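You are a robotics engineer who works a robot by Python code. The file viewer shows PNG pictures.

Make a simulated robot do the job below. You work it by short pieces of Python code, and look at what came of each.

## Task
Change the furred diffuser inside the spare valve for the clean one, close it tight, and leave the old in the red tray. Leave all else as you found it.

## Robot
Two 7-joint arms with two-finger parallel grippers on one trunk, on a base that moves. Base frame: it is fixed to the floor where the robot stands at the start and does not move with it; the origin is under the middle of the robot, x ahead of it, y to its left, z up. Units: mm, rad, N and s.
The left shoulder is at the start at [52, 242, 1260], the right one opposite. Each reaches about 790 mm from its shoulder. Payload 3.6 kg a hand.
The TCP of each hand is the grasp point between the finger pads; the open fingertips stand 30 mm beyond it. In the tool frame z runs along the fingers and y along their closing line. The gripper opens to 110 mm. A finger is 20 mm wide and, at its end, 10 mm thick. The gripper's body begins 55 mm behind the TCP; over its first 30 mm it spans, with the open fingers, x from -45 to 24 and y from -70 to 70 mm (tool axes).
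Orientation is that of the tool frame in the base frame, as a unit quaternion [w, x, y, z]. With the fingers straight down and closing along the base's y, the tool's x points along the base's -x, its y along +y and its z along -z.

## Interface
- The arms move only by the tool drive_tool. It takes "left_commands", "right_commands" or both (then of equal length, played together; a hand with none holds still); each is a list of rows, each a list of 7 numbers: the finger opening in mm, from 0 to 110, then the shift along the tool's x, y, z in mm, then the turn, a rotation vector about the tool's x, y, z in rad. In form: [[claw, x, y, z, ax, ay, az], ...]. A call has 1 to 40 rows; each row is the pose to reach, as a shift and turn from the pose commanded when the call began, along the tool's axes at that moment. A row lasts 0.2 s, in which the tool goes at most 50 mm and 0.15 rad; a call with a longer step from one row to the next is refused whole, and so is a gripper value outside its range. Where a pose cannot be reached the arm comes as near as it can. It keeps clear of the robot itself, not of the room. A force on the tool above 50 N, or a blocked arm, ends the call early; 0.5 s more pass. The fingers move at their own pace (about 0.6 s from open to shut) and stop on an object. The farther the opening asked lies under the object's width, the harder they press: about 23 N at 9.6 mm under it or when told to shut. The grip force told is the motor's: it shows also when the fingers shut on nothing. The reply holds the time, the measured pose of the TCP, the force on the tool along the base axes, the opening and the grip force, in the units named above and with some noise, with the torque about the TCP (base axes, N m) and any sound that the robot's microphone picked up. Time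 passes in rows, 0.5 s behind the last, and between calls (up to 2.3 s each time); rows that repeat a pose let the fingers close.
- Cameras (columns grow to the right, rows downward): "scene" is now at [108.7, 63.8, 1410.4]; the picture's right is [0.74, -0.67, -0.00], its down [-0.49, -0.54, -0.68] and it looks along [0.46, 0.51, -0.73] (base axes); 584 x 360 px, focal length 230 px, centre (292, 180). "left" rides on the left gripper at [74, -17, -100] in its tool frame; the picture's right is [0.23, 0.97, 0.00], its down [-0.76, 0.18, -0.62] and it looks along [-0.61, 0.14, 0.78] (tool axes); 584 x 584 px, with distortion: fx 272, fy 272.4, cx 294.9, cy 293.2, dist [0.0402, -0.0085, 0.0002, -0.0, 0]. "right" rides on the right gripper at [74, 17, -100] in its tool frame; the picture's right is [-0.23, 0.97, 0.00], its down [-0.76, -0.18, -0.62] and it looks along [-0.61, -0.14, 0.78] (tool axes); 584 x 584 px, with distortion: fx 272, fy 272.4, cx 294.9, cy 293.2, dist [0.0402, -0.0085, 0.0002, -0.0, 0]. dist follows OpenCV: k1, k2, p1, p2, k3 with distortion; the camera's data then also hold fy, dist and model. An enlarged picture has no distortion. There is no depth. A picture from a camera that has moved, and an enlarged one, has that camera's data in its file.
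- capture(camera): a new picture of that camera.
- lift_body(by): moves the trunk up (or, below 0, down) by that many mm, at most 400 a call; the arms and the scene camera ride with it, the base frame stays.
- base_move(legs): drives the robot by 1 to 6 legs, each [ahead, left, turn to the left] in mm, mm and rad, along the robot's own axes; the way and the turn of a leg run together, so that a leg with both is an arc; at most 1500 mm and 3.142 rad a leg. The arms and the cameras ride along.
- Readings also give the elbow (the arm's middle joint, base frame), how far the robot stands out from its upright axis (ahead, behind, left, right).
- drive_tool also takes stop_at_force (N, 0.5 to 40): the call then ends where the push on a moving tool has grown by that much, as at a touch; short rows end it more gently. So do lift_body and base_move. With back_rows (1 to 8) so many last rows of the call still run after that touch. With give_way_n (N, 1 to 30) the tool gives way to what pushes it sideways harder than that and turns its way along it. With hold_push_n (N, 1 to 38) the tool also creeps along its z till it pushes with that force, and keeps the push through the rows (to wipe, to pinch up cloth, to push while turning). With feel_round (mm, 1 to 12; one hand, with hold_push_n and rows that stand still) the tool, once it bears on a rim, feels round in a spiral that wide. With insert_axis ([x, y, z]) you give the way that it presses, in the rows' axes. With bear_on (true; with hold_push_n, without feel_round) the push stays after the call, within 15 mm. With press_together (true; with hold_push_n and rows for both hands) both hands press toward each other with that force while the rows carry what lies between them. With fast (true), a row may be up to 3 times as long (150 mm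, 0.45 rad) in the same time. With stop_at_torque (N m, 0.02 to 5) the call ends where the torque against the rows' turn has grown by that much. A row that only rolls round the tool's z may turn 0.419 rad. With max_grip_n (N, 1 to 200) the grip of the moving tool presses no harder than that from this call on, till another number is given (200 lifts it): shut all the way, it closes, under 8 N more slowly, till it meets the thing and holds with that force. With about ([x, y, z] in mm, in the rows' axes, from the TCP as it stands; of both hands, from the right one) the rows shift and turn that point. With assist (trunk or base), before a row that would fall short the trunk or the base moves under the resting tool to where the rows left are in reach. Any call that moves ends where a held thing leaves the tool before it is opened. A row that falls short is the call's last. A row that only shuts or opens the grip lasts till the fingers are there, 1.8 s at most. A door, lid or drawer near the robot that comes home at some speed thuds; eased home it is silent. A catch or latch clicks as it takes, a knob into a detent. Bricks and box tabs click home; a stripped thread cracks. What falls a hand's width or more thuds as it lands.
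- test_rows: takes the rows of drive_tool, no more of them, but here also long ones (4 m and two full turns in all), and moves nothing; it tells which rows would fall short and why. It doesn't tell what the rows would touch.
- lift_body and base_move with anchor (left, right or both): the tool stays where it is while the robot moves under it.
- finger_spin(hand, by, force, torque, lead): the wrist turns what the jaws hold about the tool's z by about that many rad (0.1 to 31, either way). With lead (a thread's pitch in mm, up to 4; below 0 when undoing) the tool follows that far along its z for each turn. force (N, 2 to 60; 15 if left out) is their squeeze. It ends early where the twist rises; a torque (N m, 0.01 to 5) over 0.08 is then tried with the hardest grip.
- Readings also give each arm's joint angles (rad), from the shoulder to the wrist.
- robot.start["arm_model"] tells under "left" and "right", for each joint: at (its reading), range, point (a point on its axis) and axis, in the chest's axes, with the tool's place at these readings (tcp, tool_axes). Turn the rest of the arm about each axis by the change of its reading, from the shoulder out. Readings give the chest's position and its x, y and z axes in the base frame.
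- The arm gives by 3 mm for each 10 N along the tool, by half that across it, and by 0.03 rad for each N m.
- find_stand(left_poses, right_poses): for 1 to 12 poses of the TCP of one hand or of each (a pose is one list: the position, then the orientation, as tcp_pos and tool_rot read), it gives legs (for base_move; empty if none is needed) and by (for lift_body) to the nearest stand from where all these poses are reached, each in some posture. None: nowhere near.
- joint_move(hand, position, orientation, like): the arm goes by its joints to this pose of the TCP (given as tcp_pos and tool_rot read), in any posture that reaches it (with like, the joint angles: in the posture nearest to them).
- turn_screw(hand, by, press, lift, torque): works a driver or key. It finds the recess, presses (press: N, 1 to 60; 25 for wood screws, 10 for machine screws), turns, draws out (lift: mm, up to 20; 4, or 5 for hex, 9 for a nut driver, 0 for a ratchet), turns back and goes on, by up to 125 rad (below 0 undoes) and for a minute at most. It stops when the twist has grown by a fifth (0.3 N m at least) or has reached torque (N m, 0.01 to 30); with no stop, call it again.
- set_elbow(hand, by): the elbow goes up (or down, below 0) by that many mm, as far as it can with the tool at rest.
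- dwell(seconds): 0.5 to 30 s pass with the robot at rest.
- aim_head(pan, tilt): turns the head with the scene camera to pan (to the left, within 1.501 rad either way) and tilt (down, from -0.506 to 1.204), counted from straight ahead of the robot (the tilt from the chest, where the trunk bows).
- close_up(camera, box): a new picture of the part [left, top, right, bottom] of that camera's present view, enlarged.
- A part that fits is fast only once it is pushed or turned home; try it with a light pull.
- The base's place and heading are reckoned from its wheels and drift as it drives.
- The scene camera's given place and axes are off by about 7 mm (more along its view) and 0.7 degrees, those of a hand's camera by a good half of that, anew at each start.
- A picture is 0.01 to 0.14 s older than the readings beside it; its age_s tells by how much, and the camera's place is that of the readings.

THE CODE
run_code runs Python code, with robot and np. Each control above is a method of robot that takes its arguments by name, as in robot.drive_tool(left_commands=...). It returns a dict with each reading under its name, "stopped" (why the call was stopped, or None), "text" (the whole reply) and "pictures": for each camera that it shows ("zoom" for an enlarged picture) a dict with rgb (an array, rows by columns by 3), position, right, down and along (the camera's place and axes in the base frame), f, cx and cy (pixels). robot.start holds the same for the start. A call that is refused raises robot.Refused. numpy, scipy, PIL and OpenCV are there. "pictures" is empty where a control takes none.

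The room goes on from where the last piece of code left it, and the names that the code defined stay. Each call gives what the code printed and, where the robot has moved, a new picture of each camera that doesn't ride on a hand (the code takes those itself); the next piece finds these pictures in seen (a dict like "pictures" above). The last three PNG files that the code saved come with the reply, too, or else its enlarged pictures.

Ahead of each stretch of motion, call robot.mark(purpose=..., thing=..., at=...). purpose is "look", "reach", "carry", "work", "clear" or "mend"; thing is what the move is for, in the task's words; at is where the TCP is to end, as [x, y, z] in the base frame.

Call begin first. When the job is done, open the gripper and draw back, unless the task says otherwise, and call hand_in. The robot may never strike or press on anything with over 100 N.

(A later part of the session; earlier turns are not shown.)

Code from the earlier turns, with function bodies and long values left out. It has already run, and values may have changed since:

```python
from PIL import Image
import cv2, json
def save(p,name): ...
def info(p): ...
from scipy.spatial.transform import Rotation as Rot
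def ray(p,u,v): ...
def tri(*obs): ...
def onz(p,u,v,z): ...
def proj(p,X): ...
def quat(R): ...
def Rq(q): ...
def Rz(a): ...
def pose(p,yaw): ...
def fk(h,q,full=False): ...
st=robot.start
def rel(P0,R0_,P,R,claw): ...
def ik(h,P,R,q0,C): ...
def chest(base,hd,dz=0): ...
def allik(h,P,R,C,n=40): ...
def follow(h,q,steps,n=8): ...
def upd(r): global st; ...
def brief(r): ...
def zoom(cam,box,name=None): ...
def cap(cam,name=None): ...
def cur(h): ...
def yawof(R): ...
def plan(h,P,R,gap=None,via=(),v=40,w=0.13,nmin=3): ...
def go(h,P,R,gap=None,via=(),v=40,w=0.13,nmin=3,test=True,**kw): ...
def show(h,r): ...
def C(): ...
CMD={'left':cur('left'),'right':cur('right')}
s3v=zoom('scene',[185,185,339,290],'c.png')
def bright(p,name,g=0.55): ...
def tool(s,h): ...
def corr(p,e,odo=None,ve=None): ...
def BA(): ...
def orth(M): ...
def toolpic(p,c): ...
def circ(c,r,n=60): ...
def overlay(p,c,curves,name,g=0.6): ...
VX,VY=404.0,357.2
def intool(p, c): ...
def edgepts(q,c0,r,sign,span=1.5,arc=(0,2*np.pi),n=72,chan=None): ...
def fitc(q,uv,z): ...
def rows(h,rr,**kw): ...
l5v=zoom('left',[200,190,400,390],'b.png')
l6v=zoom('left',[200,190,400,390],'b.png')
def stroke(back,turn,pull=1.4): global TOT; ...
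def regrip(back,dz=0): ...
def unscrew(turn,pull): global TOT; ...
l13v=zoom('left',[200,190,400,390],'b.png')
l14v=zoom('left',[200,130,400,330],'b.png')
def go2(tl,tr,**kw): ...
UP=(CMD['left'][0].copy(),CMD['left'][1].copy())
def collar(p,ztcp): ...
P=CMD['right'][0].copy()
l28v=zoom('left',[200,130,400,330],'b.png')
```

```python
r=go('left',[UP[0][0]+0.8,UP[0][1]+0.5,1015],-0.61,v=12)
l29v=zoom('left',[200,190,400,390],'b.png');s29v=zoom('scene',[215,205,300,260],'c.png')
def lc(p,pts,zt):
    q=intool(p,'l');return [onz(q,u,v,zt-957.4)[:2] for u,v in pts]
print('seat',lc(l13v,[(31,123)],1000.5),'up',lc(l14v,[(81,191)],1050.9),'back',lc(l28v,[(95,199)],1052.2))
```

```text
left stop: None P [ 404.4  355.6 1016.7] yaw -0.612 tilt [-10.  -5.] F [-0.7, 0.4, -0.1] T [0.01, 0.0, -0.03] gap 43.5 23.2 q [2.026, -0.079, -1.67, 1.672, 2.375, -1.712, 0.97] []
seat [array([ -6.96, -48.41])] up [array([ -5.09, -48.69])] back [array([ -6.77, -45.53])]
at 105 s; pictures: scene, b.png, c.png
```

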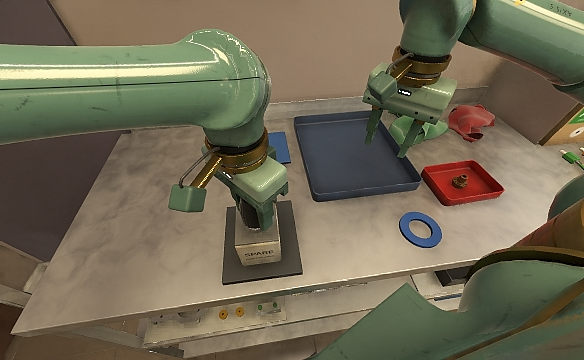

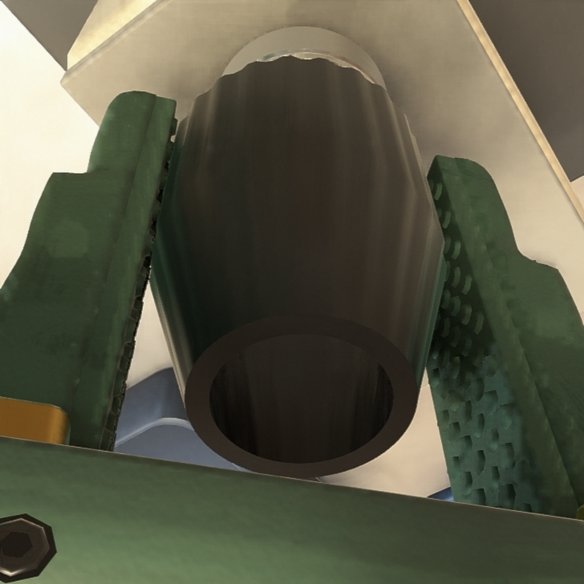

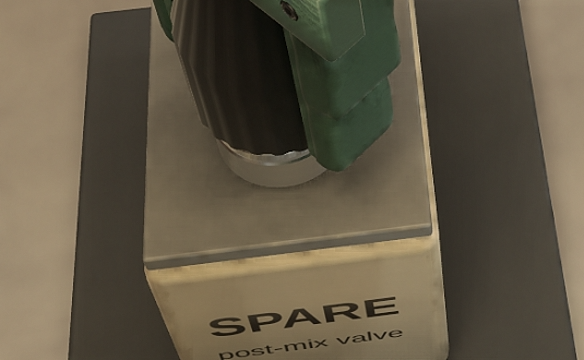

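```python
now=lc(l29v,[(60,82)],1016.7)[0];dv=now-np.array([-6.96,-48.41])
Rm=CMD['left'][1];dp=(Rm.T@np.array([403.3-404.4,357.8-355.6,0]))[:2];print(dv,dp)
d=(dv+dp)/2
w=Rm.T@np.array([0.004,-0.004,0]);print((Rm@Rot.from_rotvec(w).as_matrix())[:,2]*1000)
r=rows('left',[[0,d[0],d[1],z,w[0],w[1],0] for z in (0.5,2,4,6,8,10,12,14,16,17.5,19,20.5,22)],stop_at_force=5);print([l for l in r['text'].split('\n') if not l.startswith(('left','right'))])
l30v=zoom('left',[200,190,400,390],'b.png');s30v=zoom('scene',[215,205,300,260],'c.png')
```

```text
[1.46 1.91] [2.16 1.17]
[   4.      4.   -999.98]
left stop: stopped in row 13 (left hand): the force on the tool changed by as much as was asked; the commanded pose now lies on the row's line, as far along as the tool got P [403.5 358.2 998.3] yaw -0.614 tilt [-1.  3.] F [-1.5, 0.7, 2.3] T [-0.04, 0.05, 0.01] gap 43.5 23.0 q [1.984, -0.077, -1.686, 1.688, 2.314, -1.702, 0.984] []
['clock: 108.6', 'trunk travel left (down, up): [-274.0, 489.0]', 'robot x, y, heading: [57.3, 213.2, 0.66]', 'stands out: [448.0, 282.0, 299.0, 617.0]', 'chest position: [103.8, 251.1, 1161.1]', 'chest axes: [[0.7817, 0.5994, -0.1724], [-0.6085, 0.7936, 0.0001], [0.1368, 0.1048, 0.985]]', 'head pan, tilt: [-0.552, 0.85]', "stopped in row 13 (left hand): the force on the tool changed by as much as was asked; the commanded pose now lies on the row's line, as far along as the tool got"]
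at 109 s; pictures: scene, b.png, c.png
```

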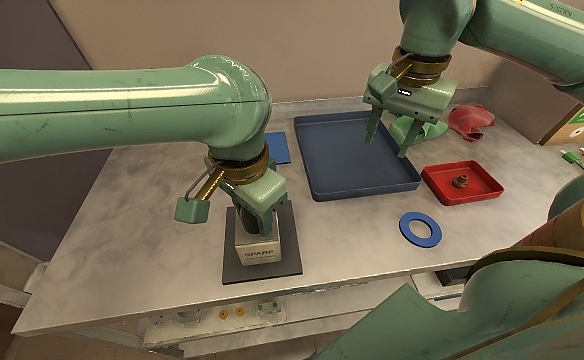

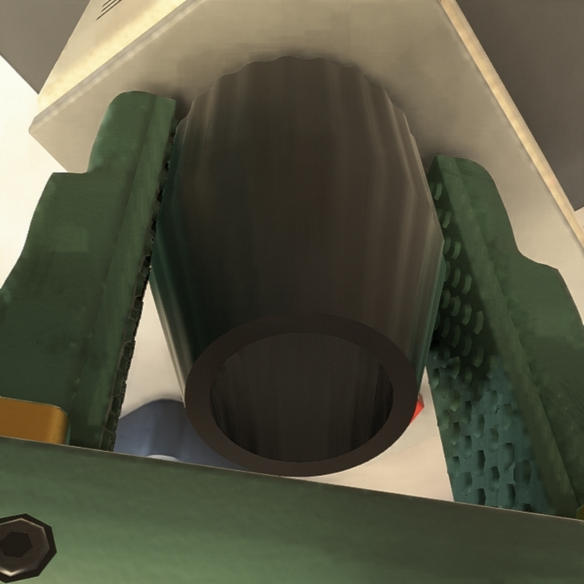

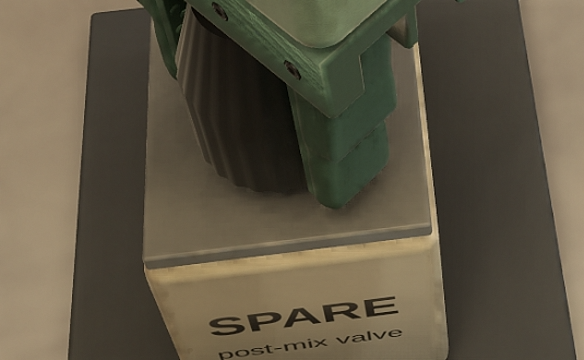

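```python
IN=0
def screw(turn,push,tq,step=0.145):
    global IN
    n=int(np.ceil(turn/step));y0=yawof(cur('left')[1])
    rr=[[0,0,0,min(push,0.5*i)+3.0*turn*i/n/6.283,0,0,turn*i/n] for i in range(1,n+1)]
    t=robot.test_rows(left_commands=[[float(x) for x in r_] for r_ in rr])['text']
    assert 'every row' in t,t
    r=rows('left',rr,stop_at_torque=tq);IN+=(y0-yawof(cur('left')[1])+0.2)%(2*np.pi)-0.2
    print('IN',IN,[l for l in r['text'].split('\n') if not l.startswith(('left','right','chest','robot','trunk','stands','head'))])
    return r
robot.mark(purpose='work',thing='nozzle of the spare valve',at=[VX,VY,992.5])
r=screw(4.2,0.8,0.35)
l31v=zoom('left',[200,190,400,390],'b.png');s31v=zoom('scene',[215,205,300,260],'c.png')
```

```text
left stop: None P [405.1 357.5 996.8] yaw 1.472 tilt [4. 1.] F [7.4, -7.6, 2.4] T [0.14, 0.01, 0.01] gap 43.5 22.9 q [1.491, -0.129, -1.253, 1.693, 2.346, -2.522, -2.728] []
IN 4.197693887126161 ['clock: 114.8']
at 115 s; pictures: scene, b.png, c.png
```

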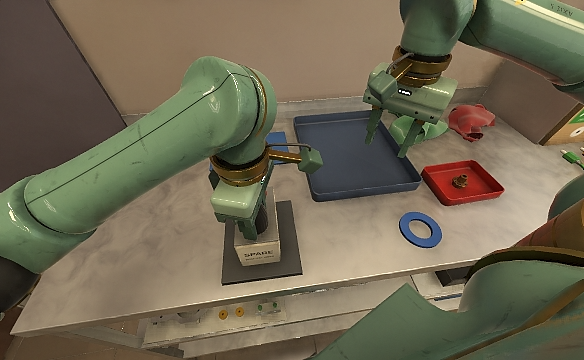

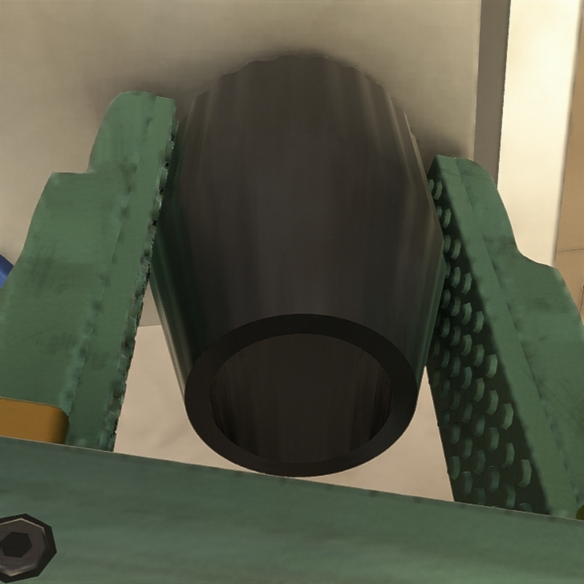

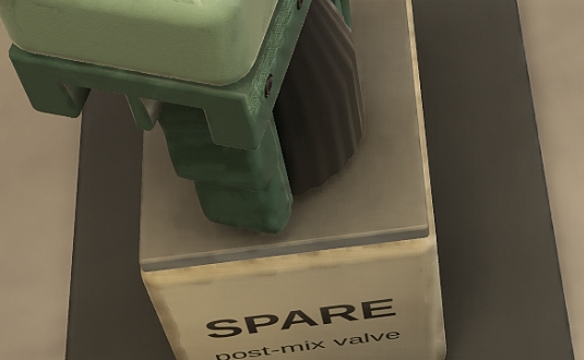

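```python
def regrip2(back,dw):
    d=CMD['left'][1].T@np.array(dw,float);n=int(np.ceil(abs(back)/0.41))
    rr=[[52,*d,0,0,0],[56,*d,0,0,0]]+[[56,*d,0,0,back*i/n] for i in range(1,n+1)]+[[0,*d,0,0,back]]
    t=robot.test_rows(left_commands=[[float(x) for x in r_] for r_ in rr])['text']
    assert 'every row' in t,t
    r=rows('left',rr);assert not r['stopped']
print(st['left_elbow'])
regrip2(-5.0,[0.8,-0.8,0.6])
r=screw(4.5,0.5,0.35)
l32v=zoom('left',[200,190,400,390],'b.png');s32v=zoom('scene',[215,205,300,260],'c.png')
```

```text
[249.7, 583.7, 1090.6]
left stop: None P [403.4 358.  994.9] yaw 0.184 tilt [-7.  5.] F [-2.1, 0.6, 0.2] T [-0.04, -0.03, -0.04] gap 42.5 22.5 q [2.316, -0.175, -1.986, 1.686, 2.503, -1.264, 1.466] []
left stop: None P [404.4 357.2 992.1] yaw 1.962 tilt [-3. -1.] F [4.6, -2.1, 1.0] T [-0.27, -0.02, 0.05] gap 42.4 23.0 q [1.52, -0.117, -1.29, 1.688, 2.309, -2.431, -2.3] []
IN 8.702818228760695 ['clock: 126.0']
at 126 s; pictures: scene, b.png, c.png
```

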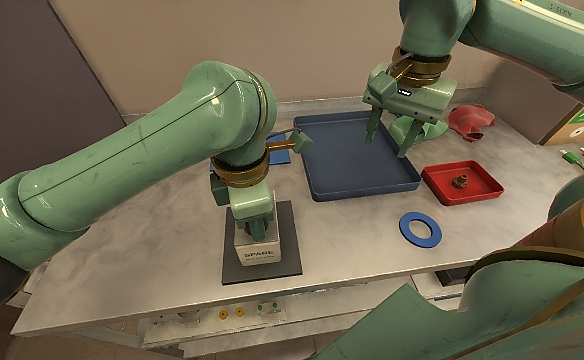

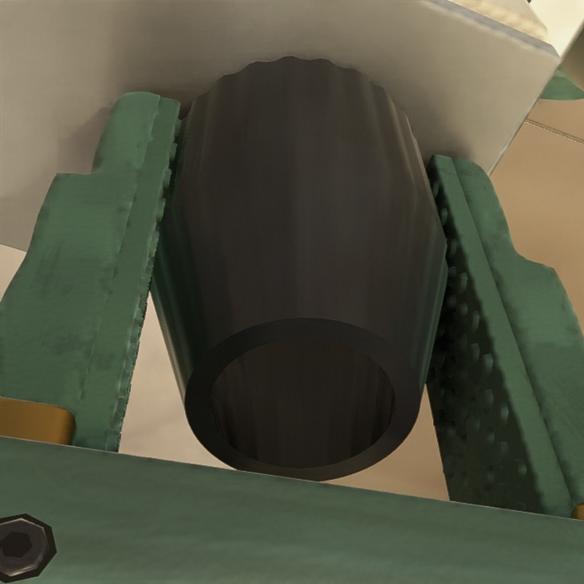

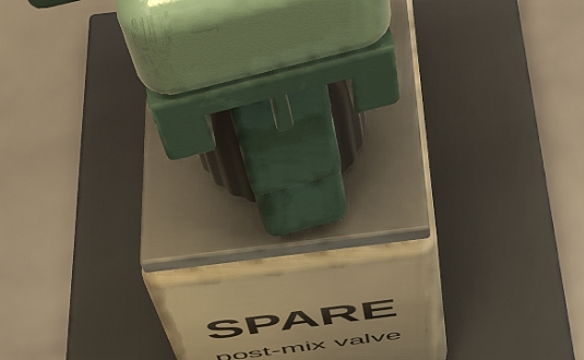

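```python
regrip2(-5.5,[0.1,-0.1,2.2])
r=screw(3.2,0.4,0.25)
if not r['stopped']: r=screw(1.8,0,0.3,step=0.06)
l33v=zoom('left',[200,190,400,390],'b.png');s33v=zoom('scene',[215,205,300,260],'c.png')
```

```text
left stop: None P [403.4 357.5 995.6] yaw 1.189 tilt [-4.  7.] F [-2.6, -0.2, -0.2] T [-0.02, -0.07, -0.02] gap 43.2 22.8 q [2.316, -0.178, -1.99, 1.682, 2.505, -1.257, 2.463] []
left stop: None P [404.7 358.3 993.5] yaw -2.017 tilt [3. 2.] F [0.6, 3.1, 1.0] T [-0.01, -0.25, 0.01] gap 43.2 23.2 q [1.709, -0.079, -1.459, 1.689, 2.255, -2.084, -0.201] []
IN 11.909345563615645 ['clock: 135.4']
left stop: stopped in row 14 (left hand): the torque grew by the amount asked; the commanded pose is now the measured one P [403.8 358.7 993.6] yaw -2.717 tilt [3. 3.] F [0.6, 0.3, 0.3] T [0.08, -0.11, -0.26] gap 43.4 22.8 q [1.583, -0.099, -1.347, 1.693, 2.278, -2.307, -0.768] []
IN 12.608767899026265 ['clock: 140.0', 'stopped in row 14 (left hand): the torque grew by the amount asked; the commanded pose is now the measured one']
at 140 s; pictures: scene, b.png, c.png
```

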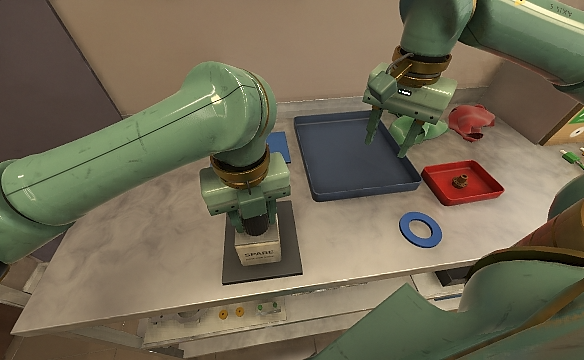

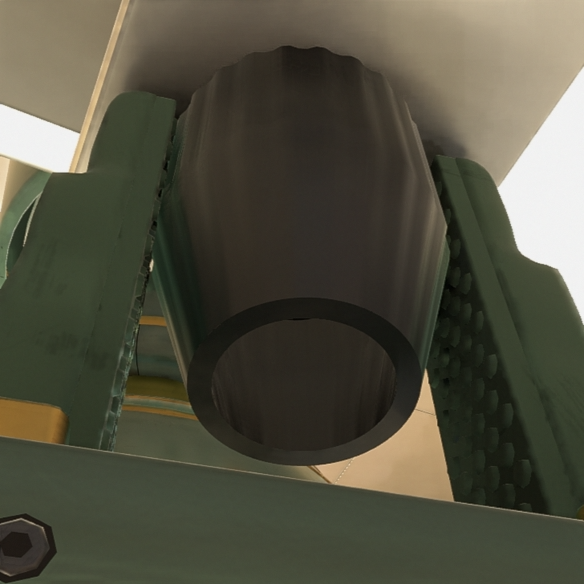

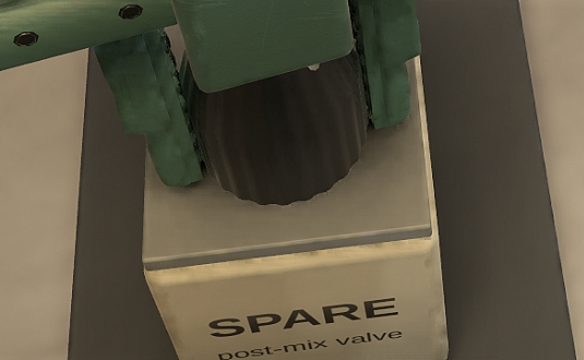

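```python
r=screw(0.08,0,1.1,step=0.02)
l34v=zoom('left',[200,190,400,390],'b.png');s34v=zoom('scene',[215,205,300,260],'c.png')
```

```text
left stop: None P [403.7 358.7 993.6] yaw -2.770 tilt [4. 3.] F [2.2, 0.4, -0.3] T [-0.03, -0.03, 0.55] gap 43.3 22.7 q [1.576, -0.099, -1.34, 1.696, 2.278, -2.32, -0.812] []
IN 12.66169965306312 ['clock: 141.5']
at 142 s; pictures: scene, b.png, c.png
```

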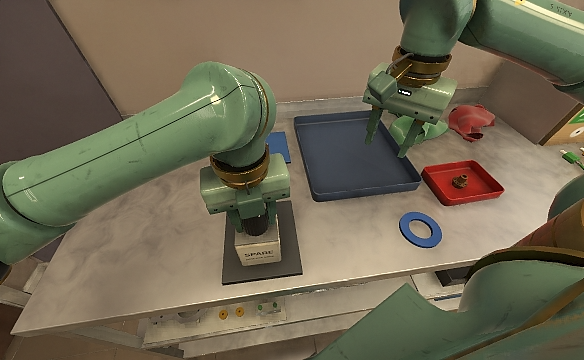

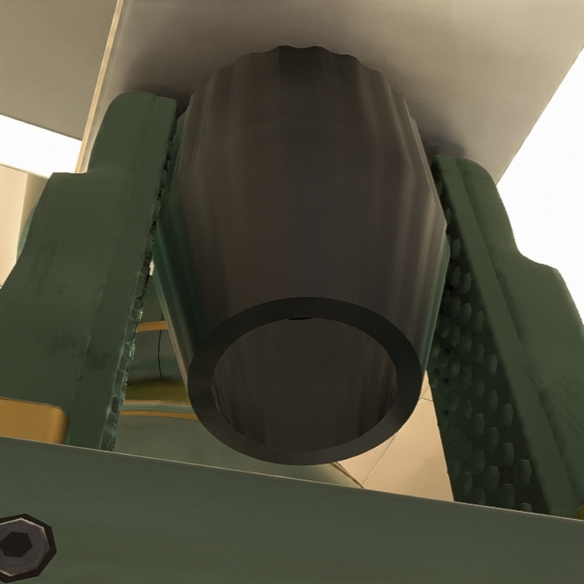

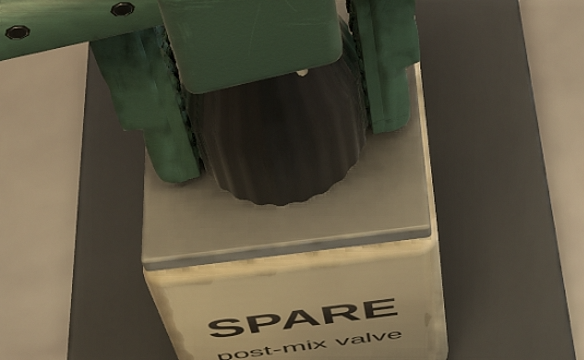

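```python
r=screw(0.10,0,0.45,step=0.02)
l35v=zoom('left',[200,190,400,390],'b.png');s35v=zoom('scene',[215,205,300,260],'c.png')
```

```text
left stop: None P [403.8 358.8 993.7] yaw -2.873 tilt [2. 0.] F [-1.9, 0.0, 0.5] T [0.02, 0.04, 0.4] gap 42.9 22.3 q [1.562, -0.105, -1.326, 1.691, 2.286, -2.347, -0.904] []
IN 12.764945972791299 ['clock: 143.2']
at 143 s; pictures: scene, b.png, c.png
```

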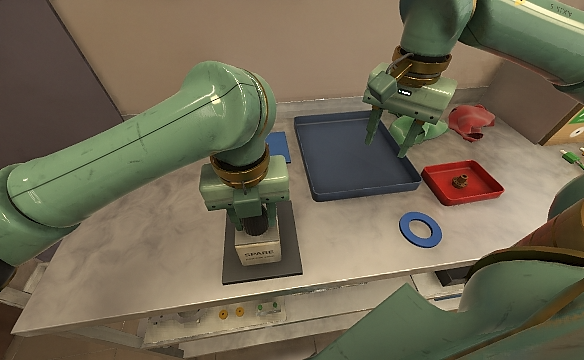

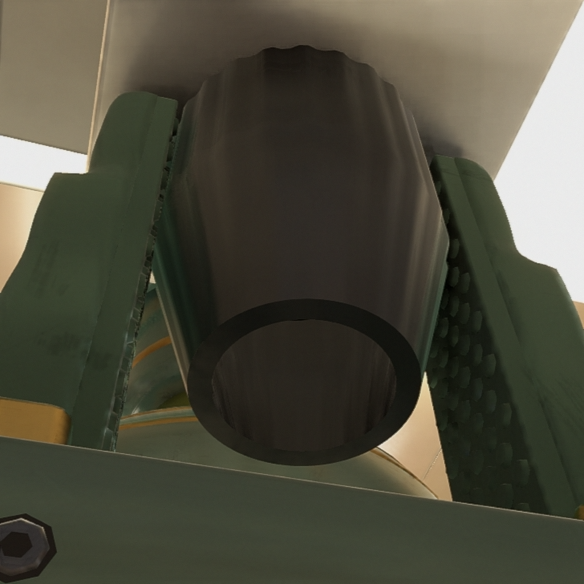

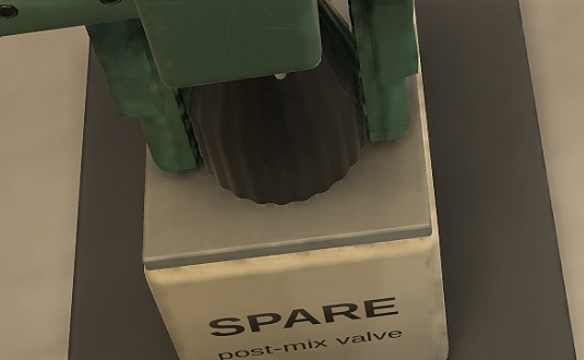

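```python
def crop(p,b,s,g=0.5): return cv2.resize((255*(np.asarray(p['rgb'])[b[1]:b[3],b[0]:b[2]]/255.)**g).astype(np.uint8),None,fx=s,fy=s,interpolation=cv2.INTER_CUBIC)
Image.fromarray(np.vstack([crop(p,(130,165,440,275),2.6) for p in (s33v,s34v,s35v)])).save('a.png')
Image.fromarray(np.vstack([crop(p,(170,30,430,110),2.6) for p in (l5v,l6v,l33v,l34v,l35v)])).save('b.png')
```

```text
at 143 s; pictures: a.png, b.png
```

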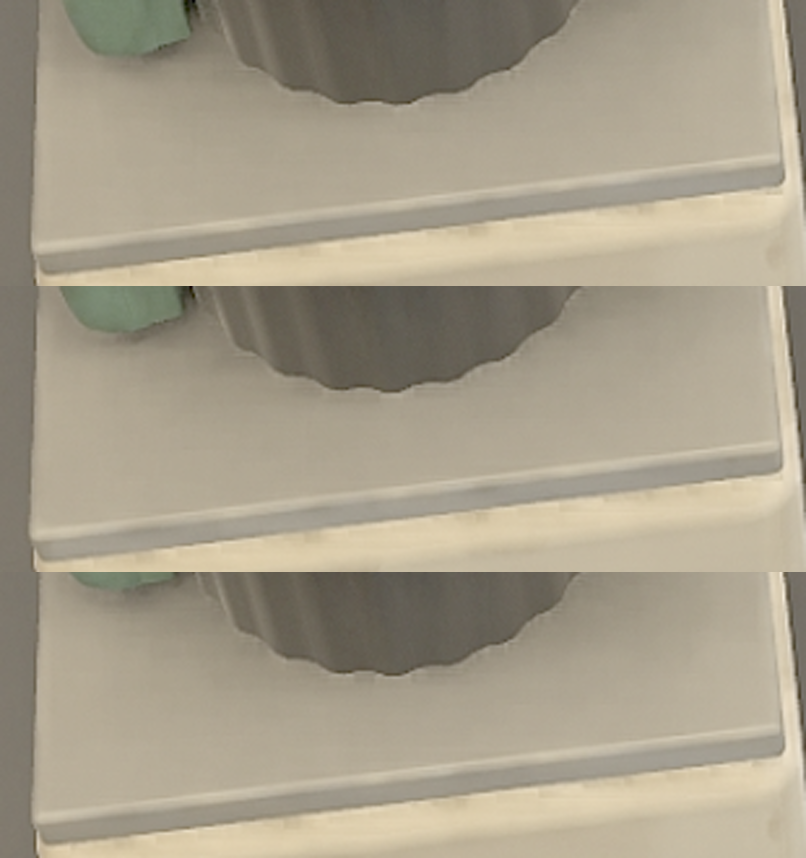

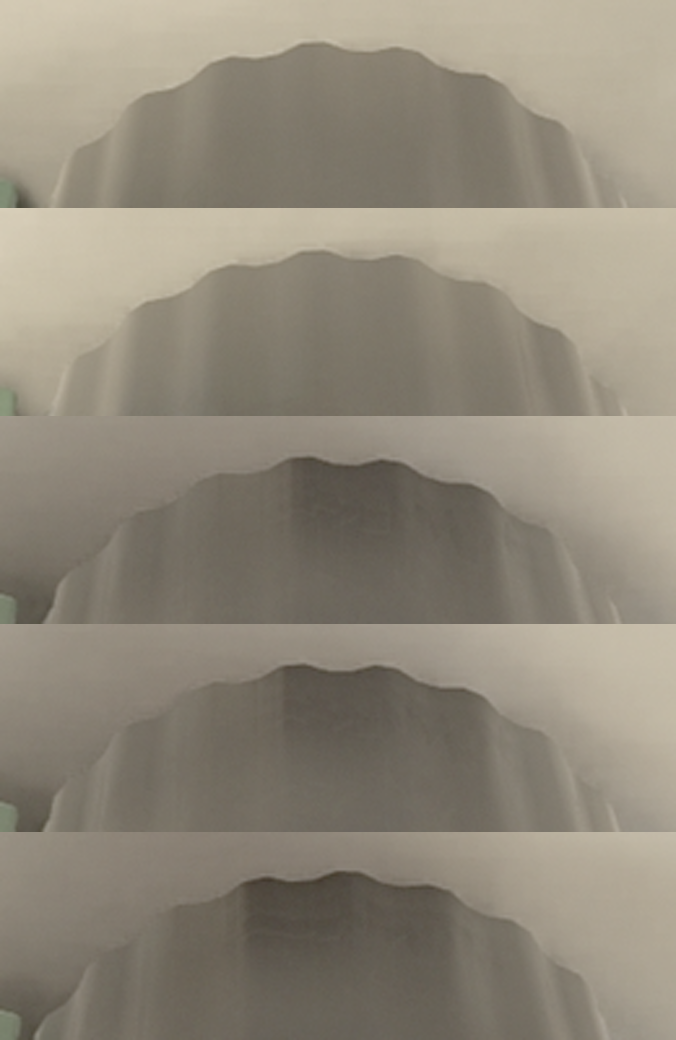

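```python
robot.mark(purpose='clear',thing='nozzle of the spare valve',at=[375,490,1110])
r=rows('left',[[70,0,0,0,0,0,0]])
P=CMD['left'][0].copy()
r=go('left',[375,490,1110],CMD['left'][1],gap=80,via=[P+[0,0,35],P+[-2,6,72]])
sf=zoom('scene',[185,185,339,290]);Image.fromarray(np.vstack([s3v['rgb'],sf['rgb']]).astype(np.uint8)).save('a.png')
zoom('scene',[380,130,545,255],'b.png');LF=cap('left')
u,v=proj(LF,[VX,VY,985])[0];print(u,v)
if 70<u<514 and 70<v<514: lf=zoom('left',[u-70,v-70,u+70,v+70],'c.png')
else: save(LF,'c.png')
```

```text
left stop: None P [404.2 359.  993.9] yaw -2.881 tilt [0. 0.] F [0.2, 0.5, -0.2] T [-0.01, 0.01, -0.02] gap 69.8 0.1 q [1.562, -0.103, -1.325, 1.689, 2.288, -2.349, -0.913] ['left_mean force: [-0.54, 0.03, -0.34]', 'right_mean force: [-0.05, -0.14, -0.14]']
left stop: None P [ 372.9  490.6 1109.4] yaw -2.881 tilt [2. 0.] F [-0.7, 1.2, 0.6] T [0.01, -0.03, -0.03] gap 79.0 0.1 q [1.911, 0.283, -1.302, 1.773, 2.66, -2.33, -1.131] []
444.5058400120133 230.99382651085273
at 146 s; pictures: scene, a.png, b.png, c.png
```

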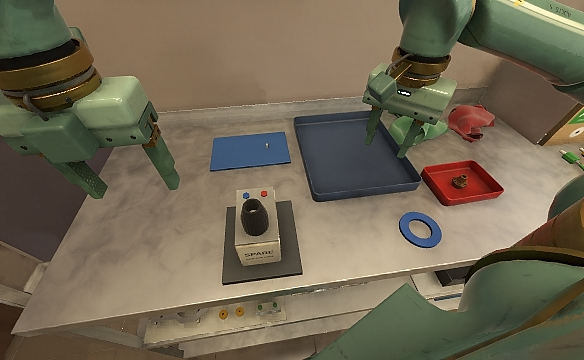

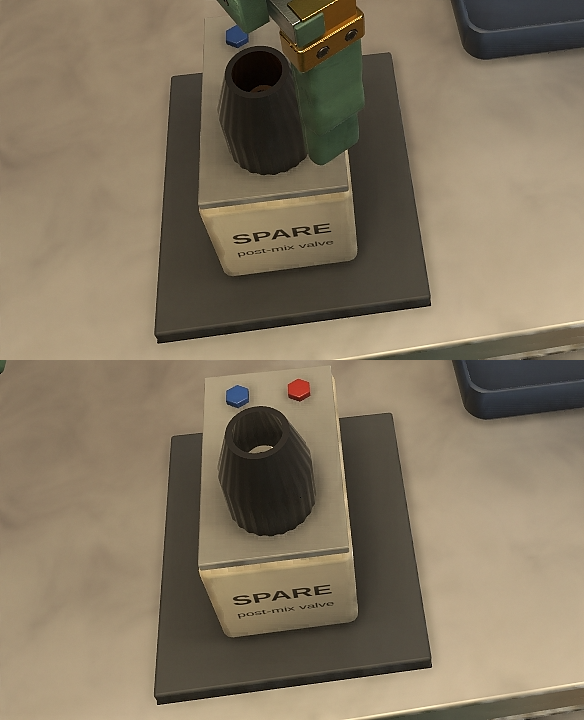

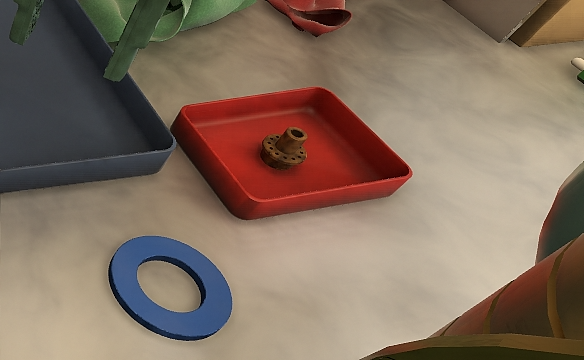

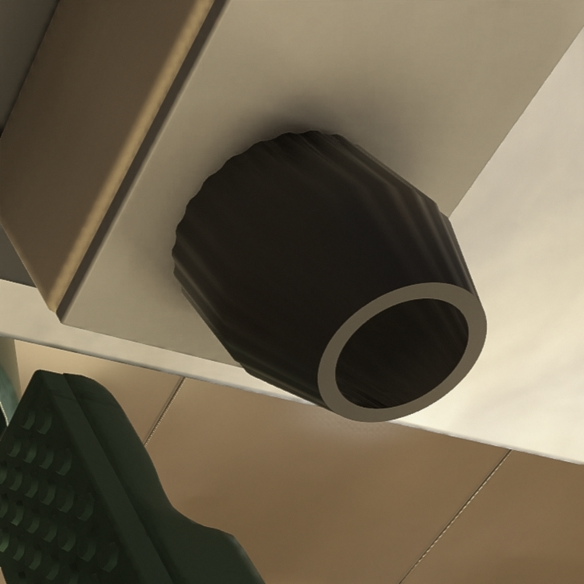

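```python
zoom('scene',[238,126,296,162],'a.png')
```

```text
at 146 s; pictures: a.png
```

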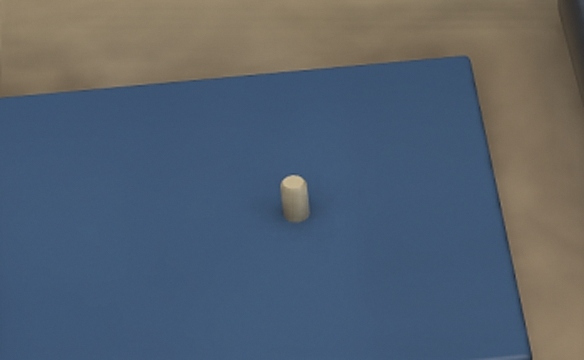

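Request:
hand_in()

```text
Handed in.
```

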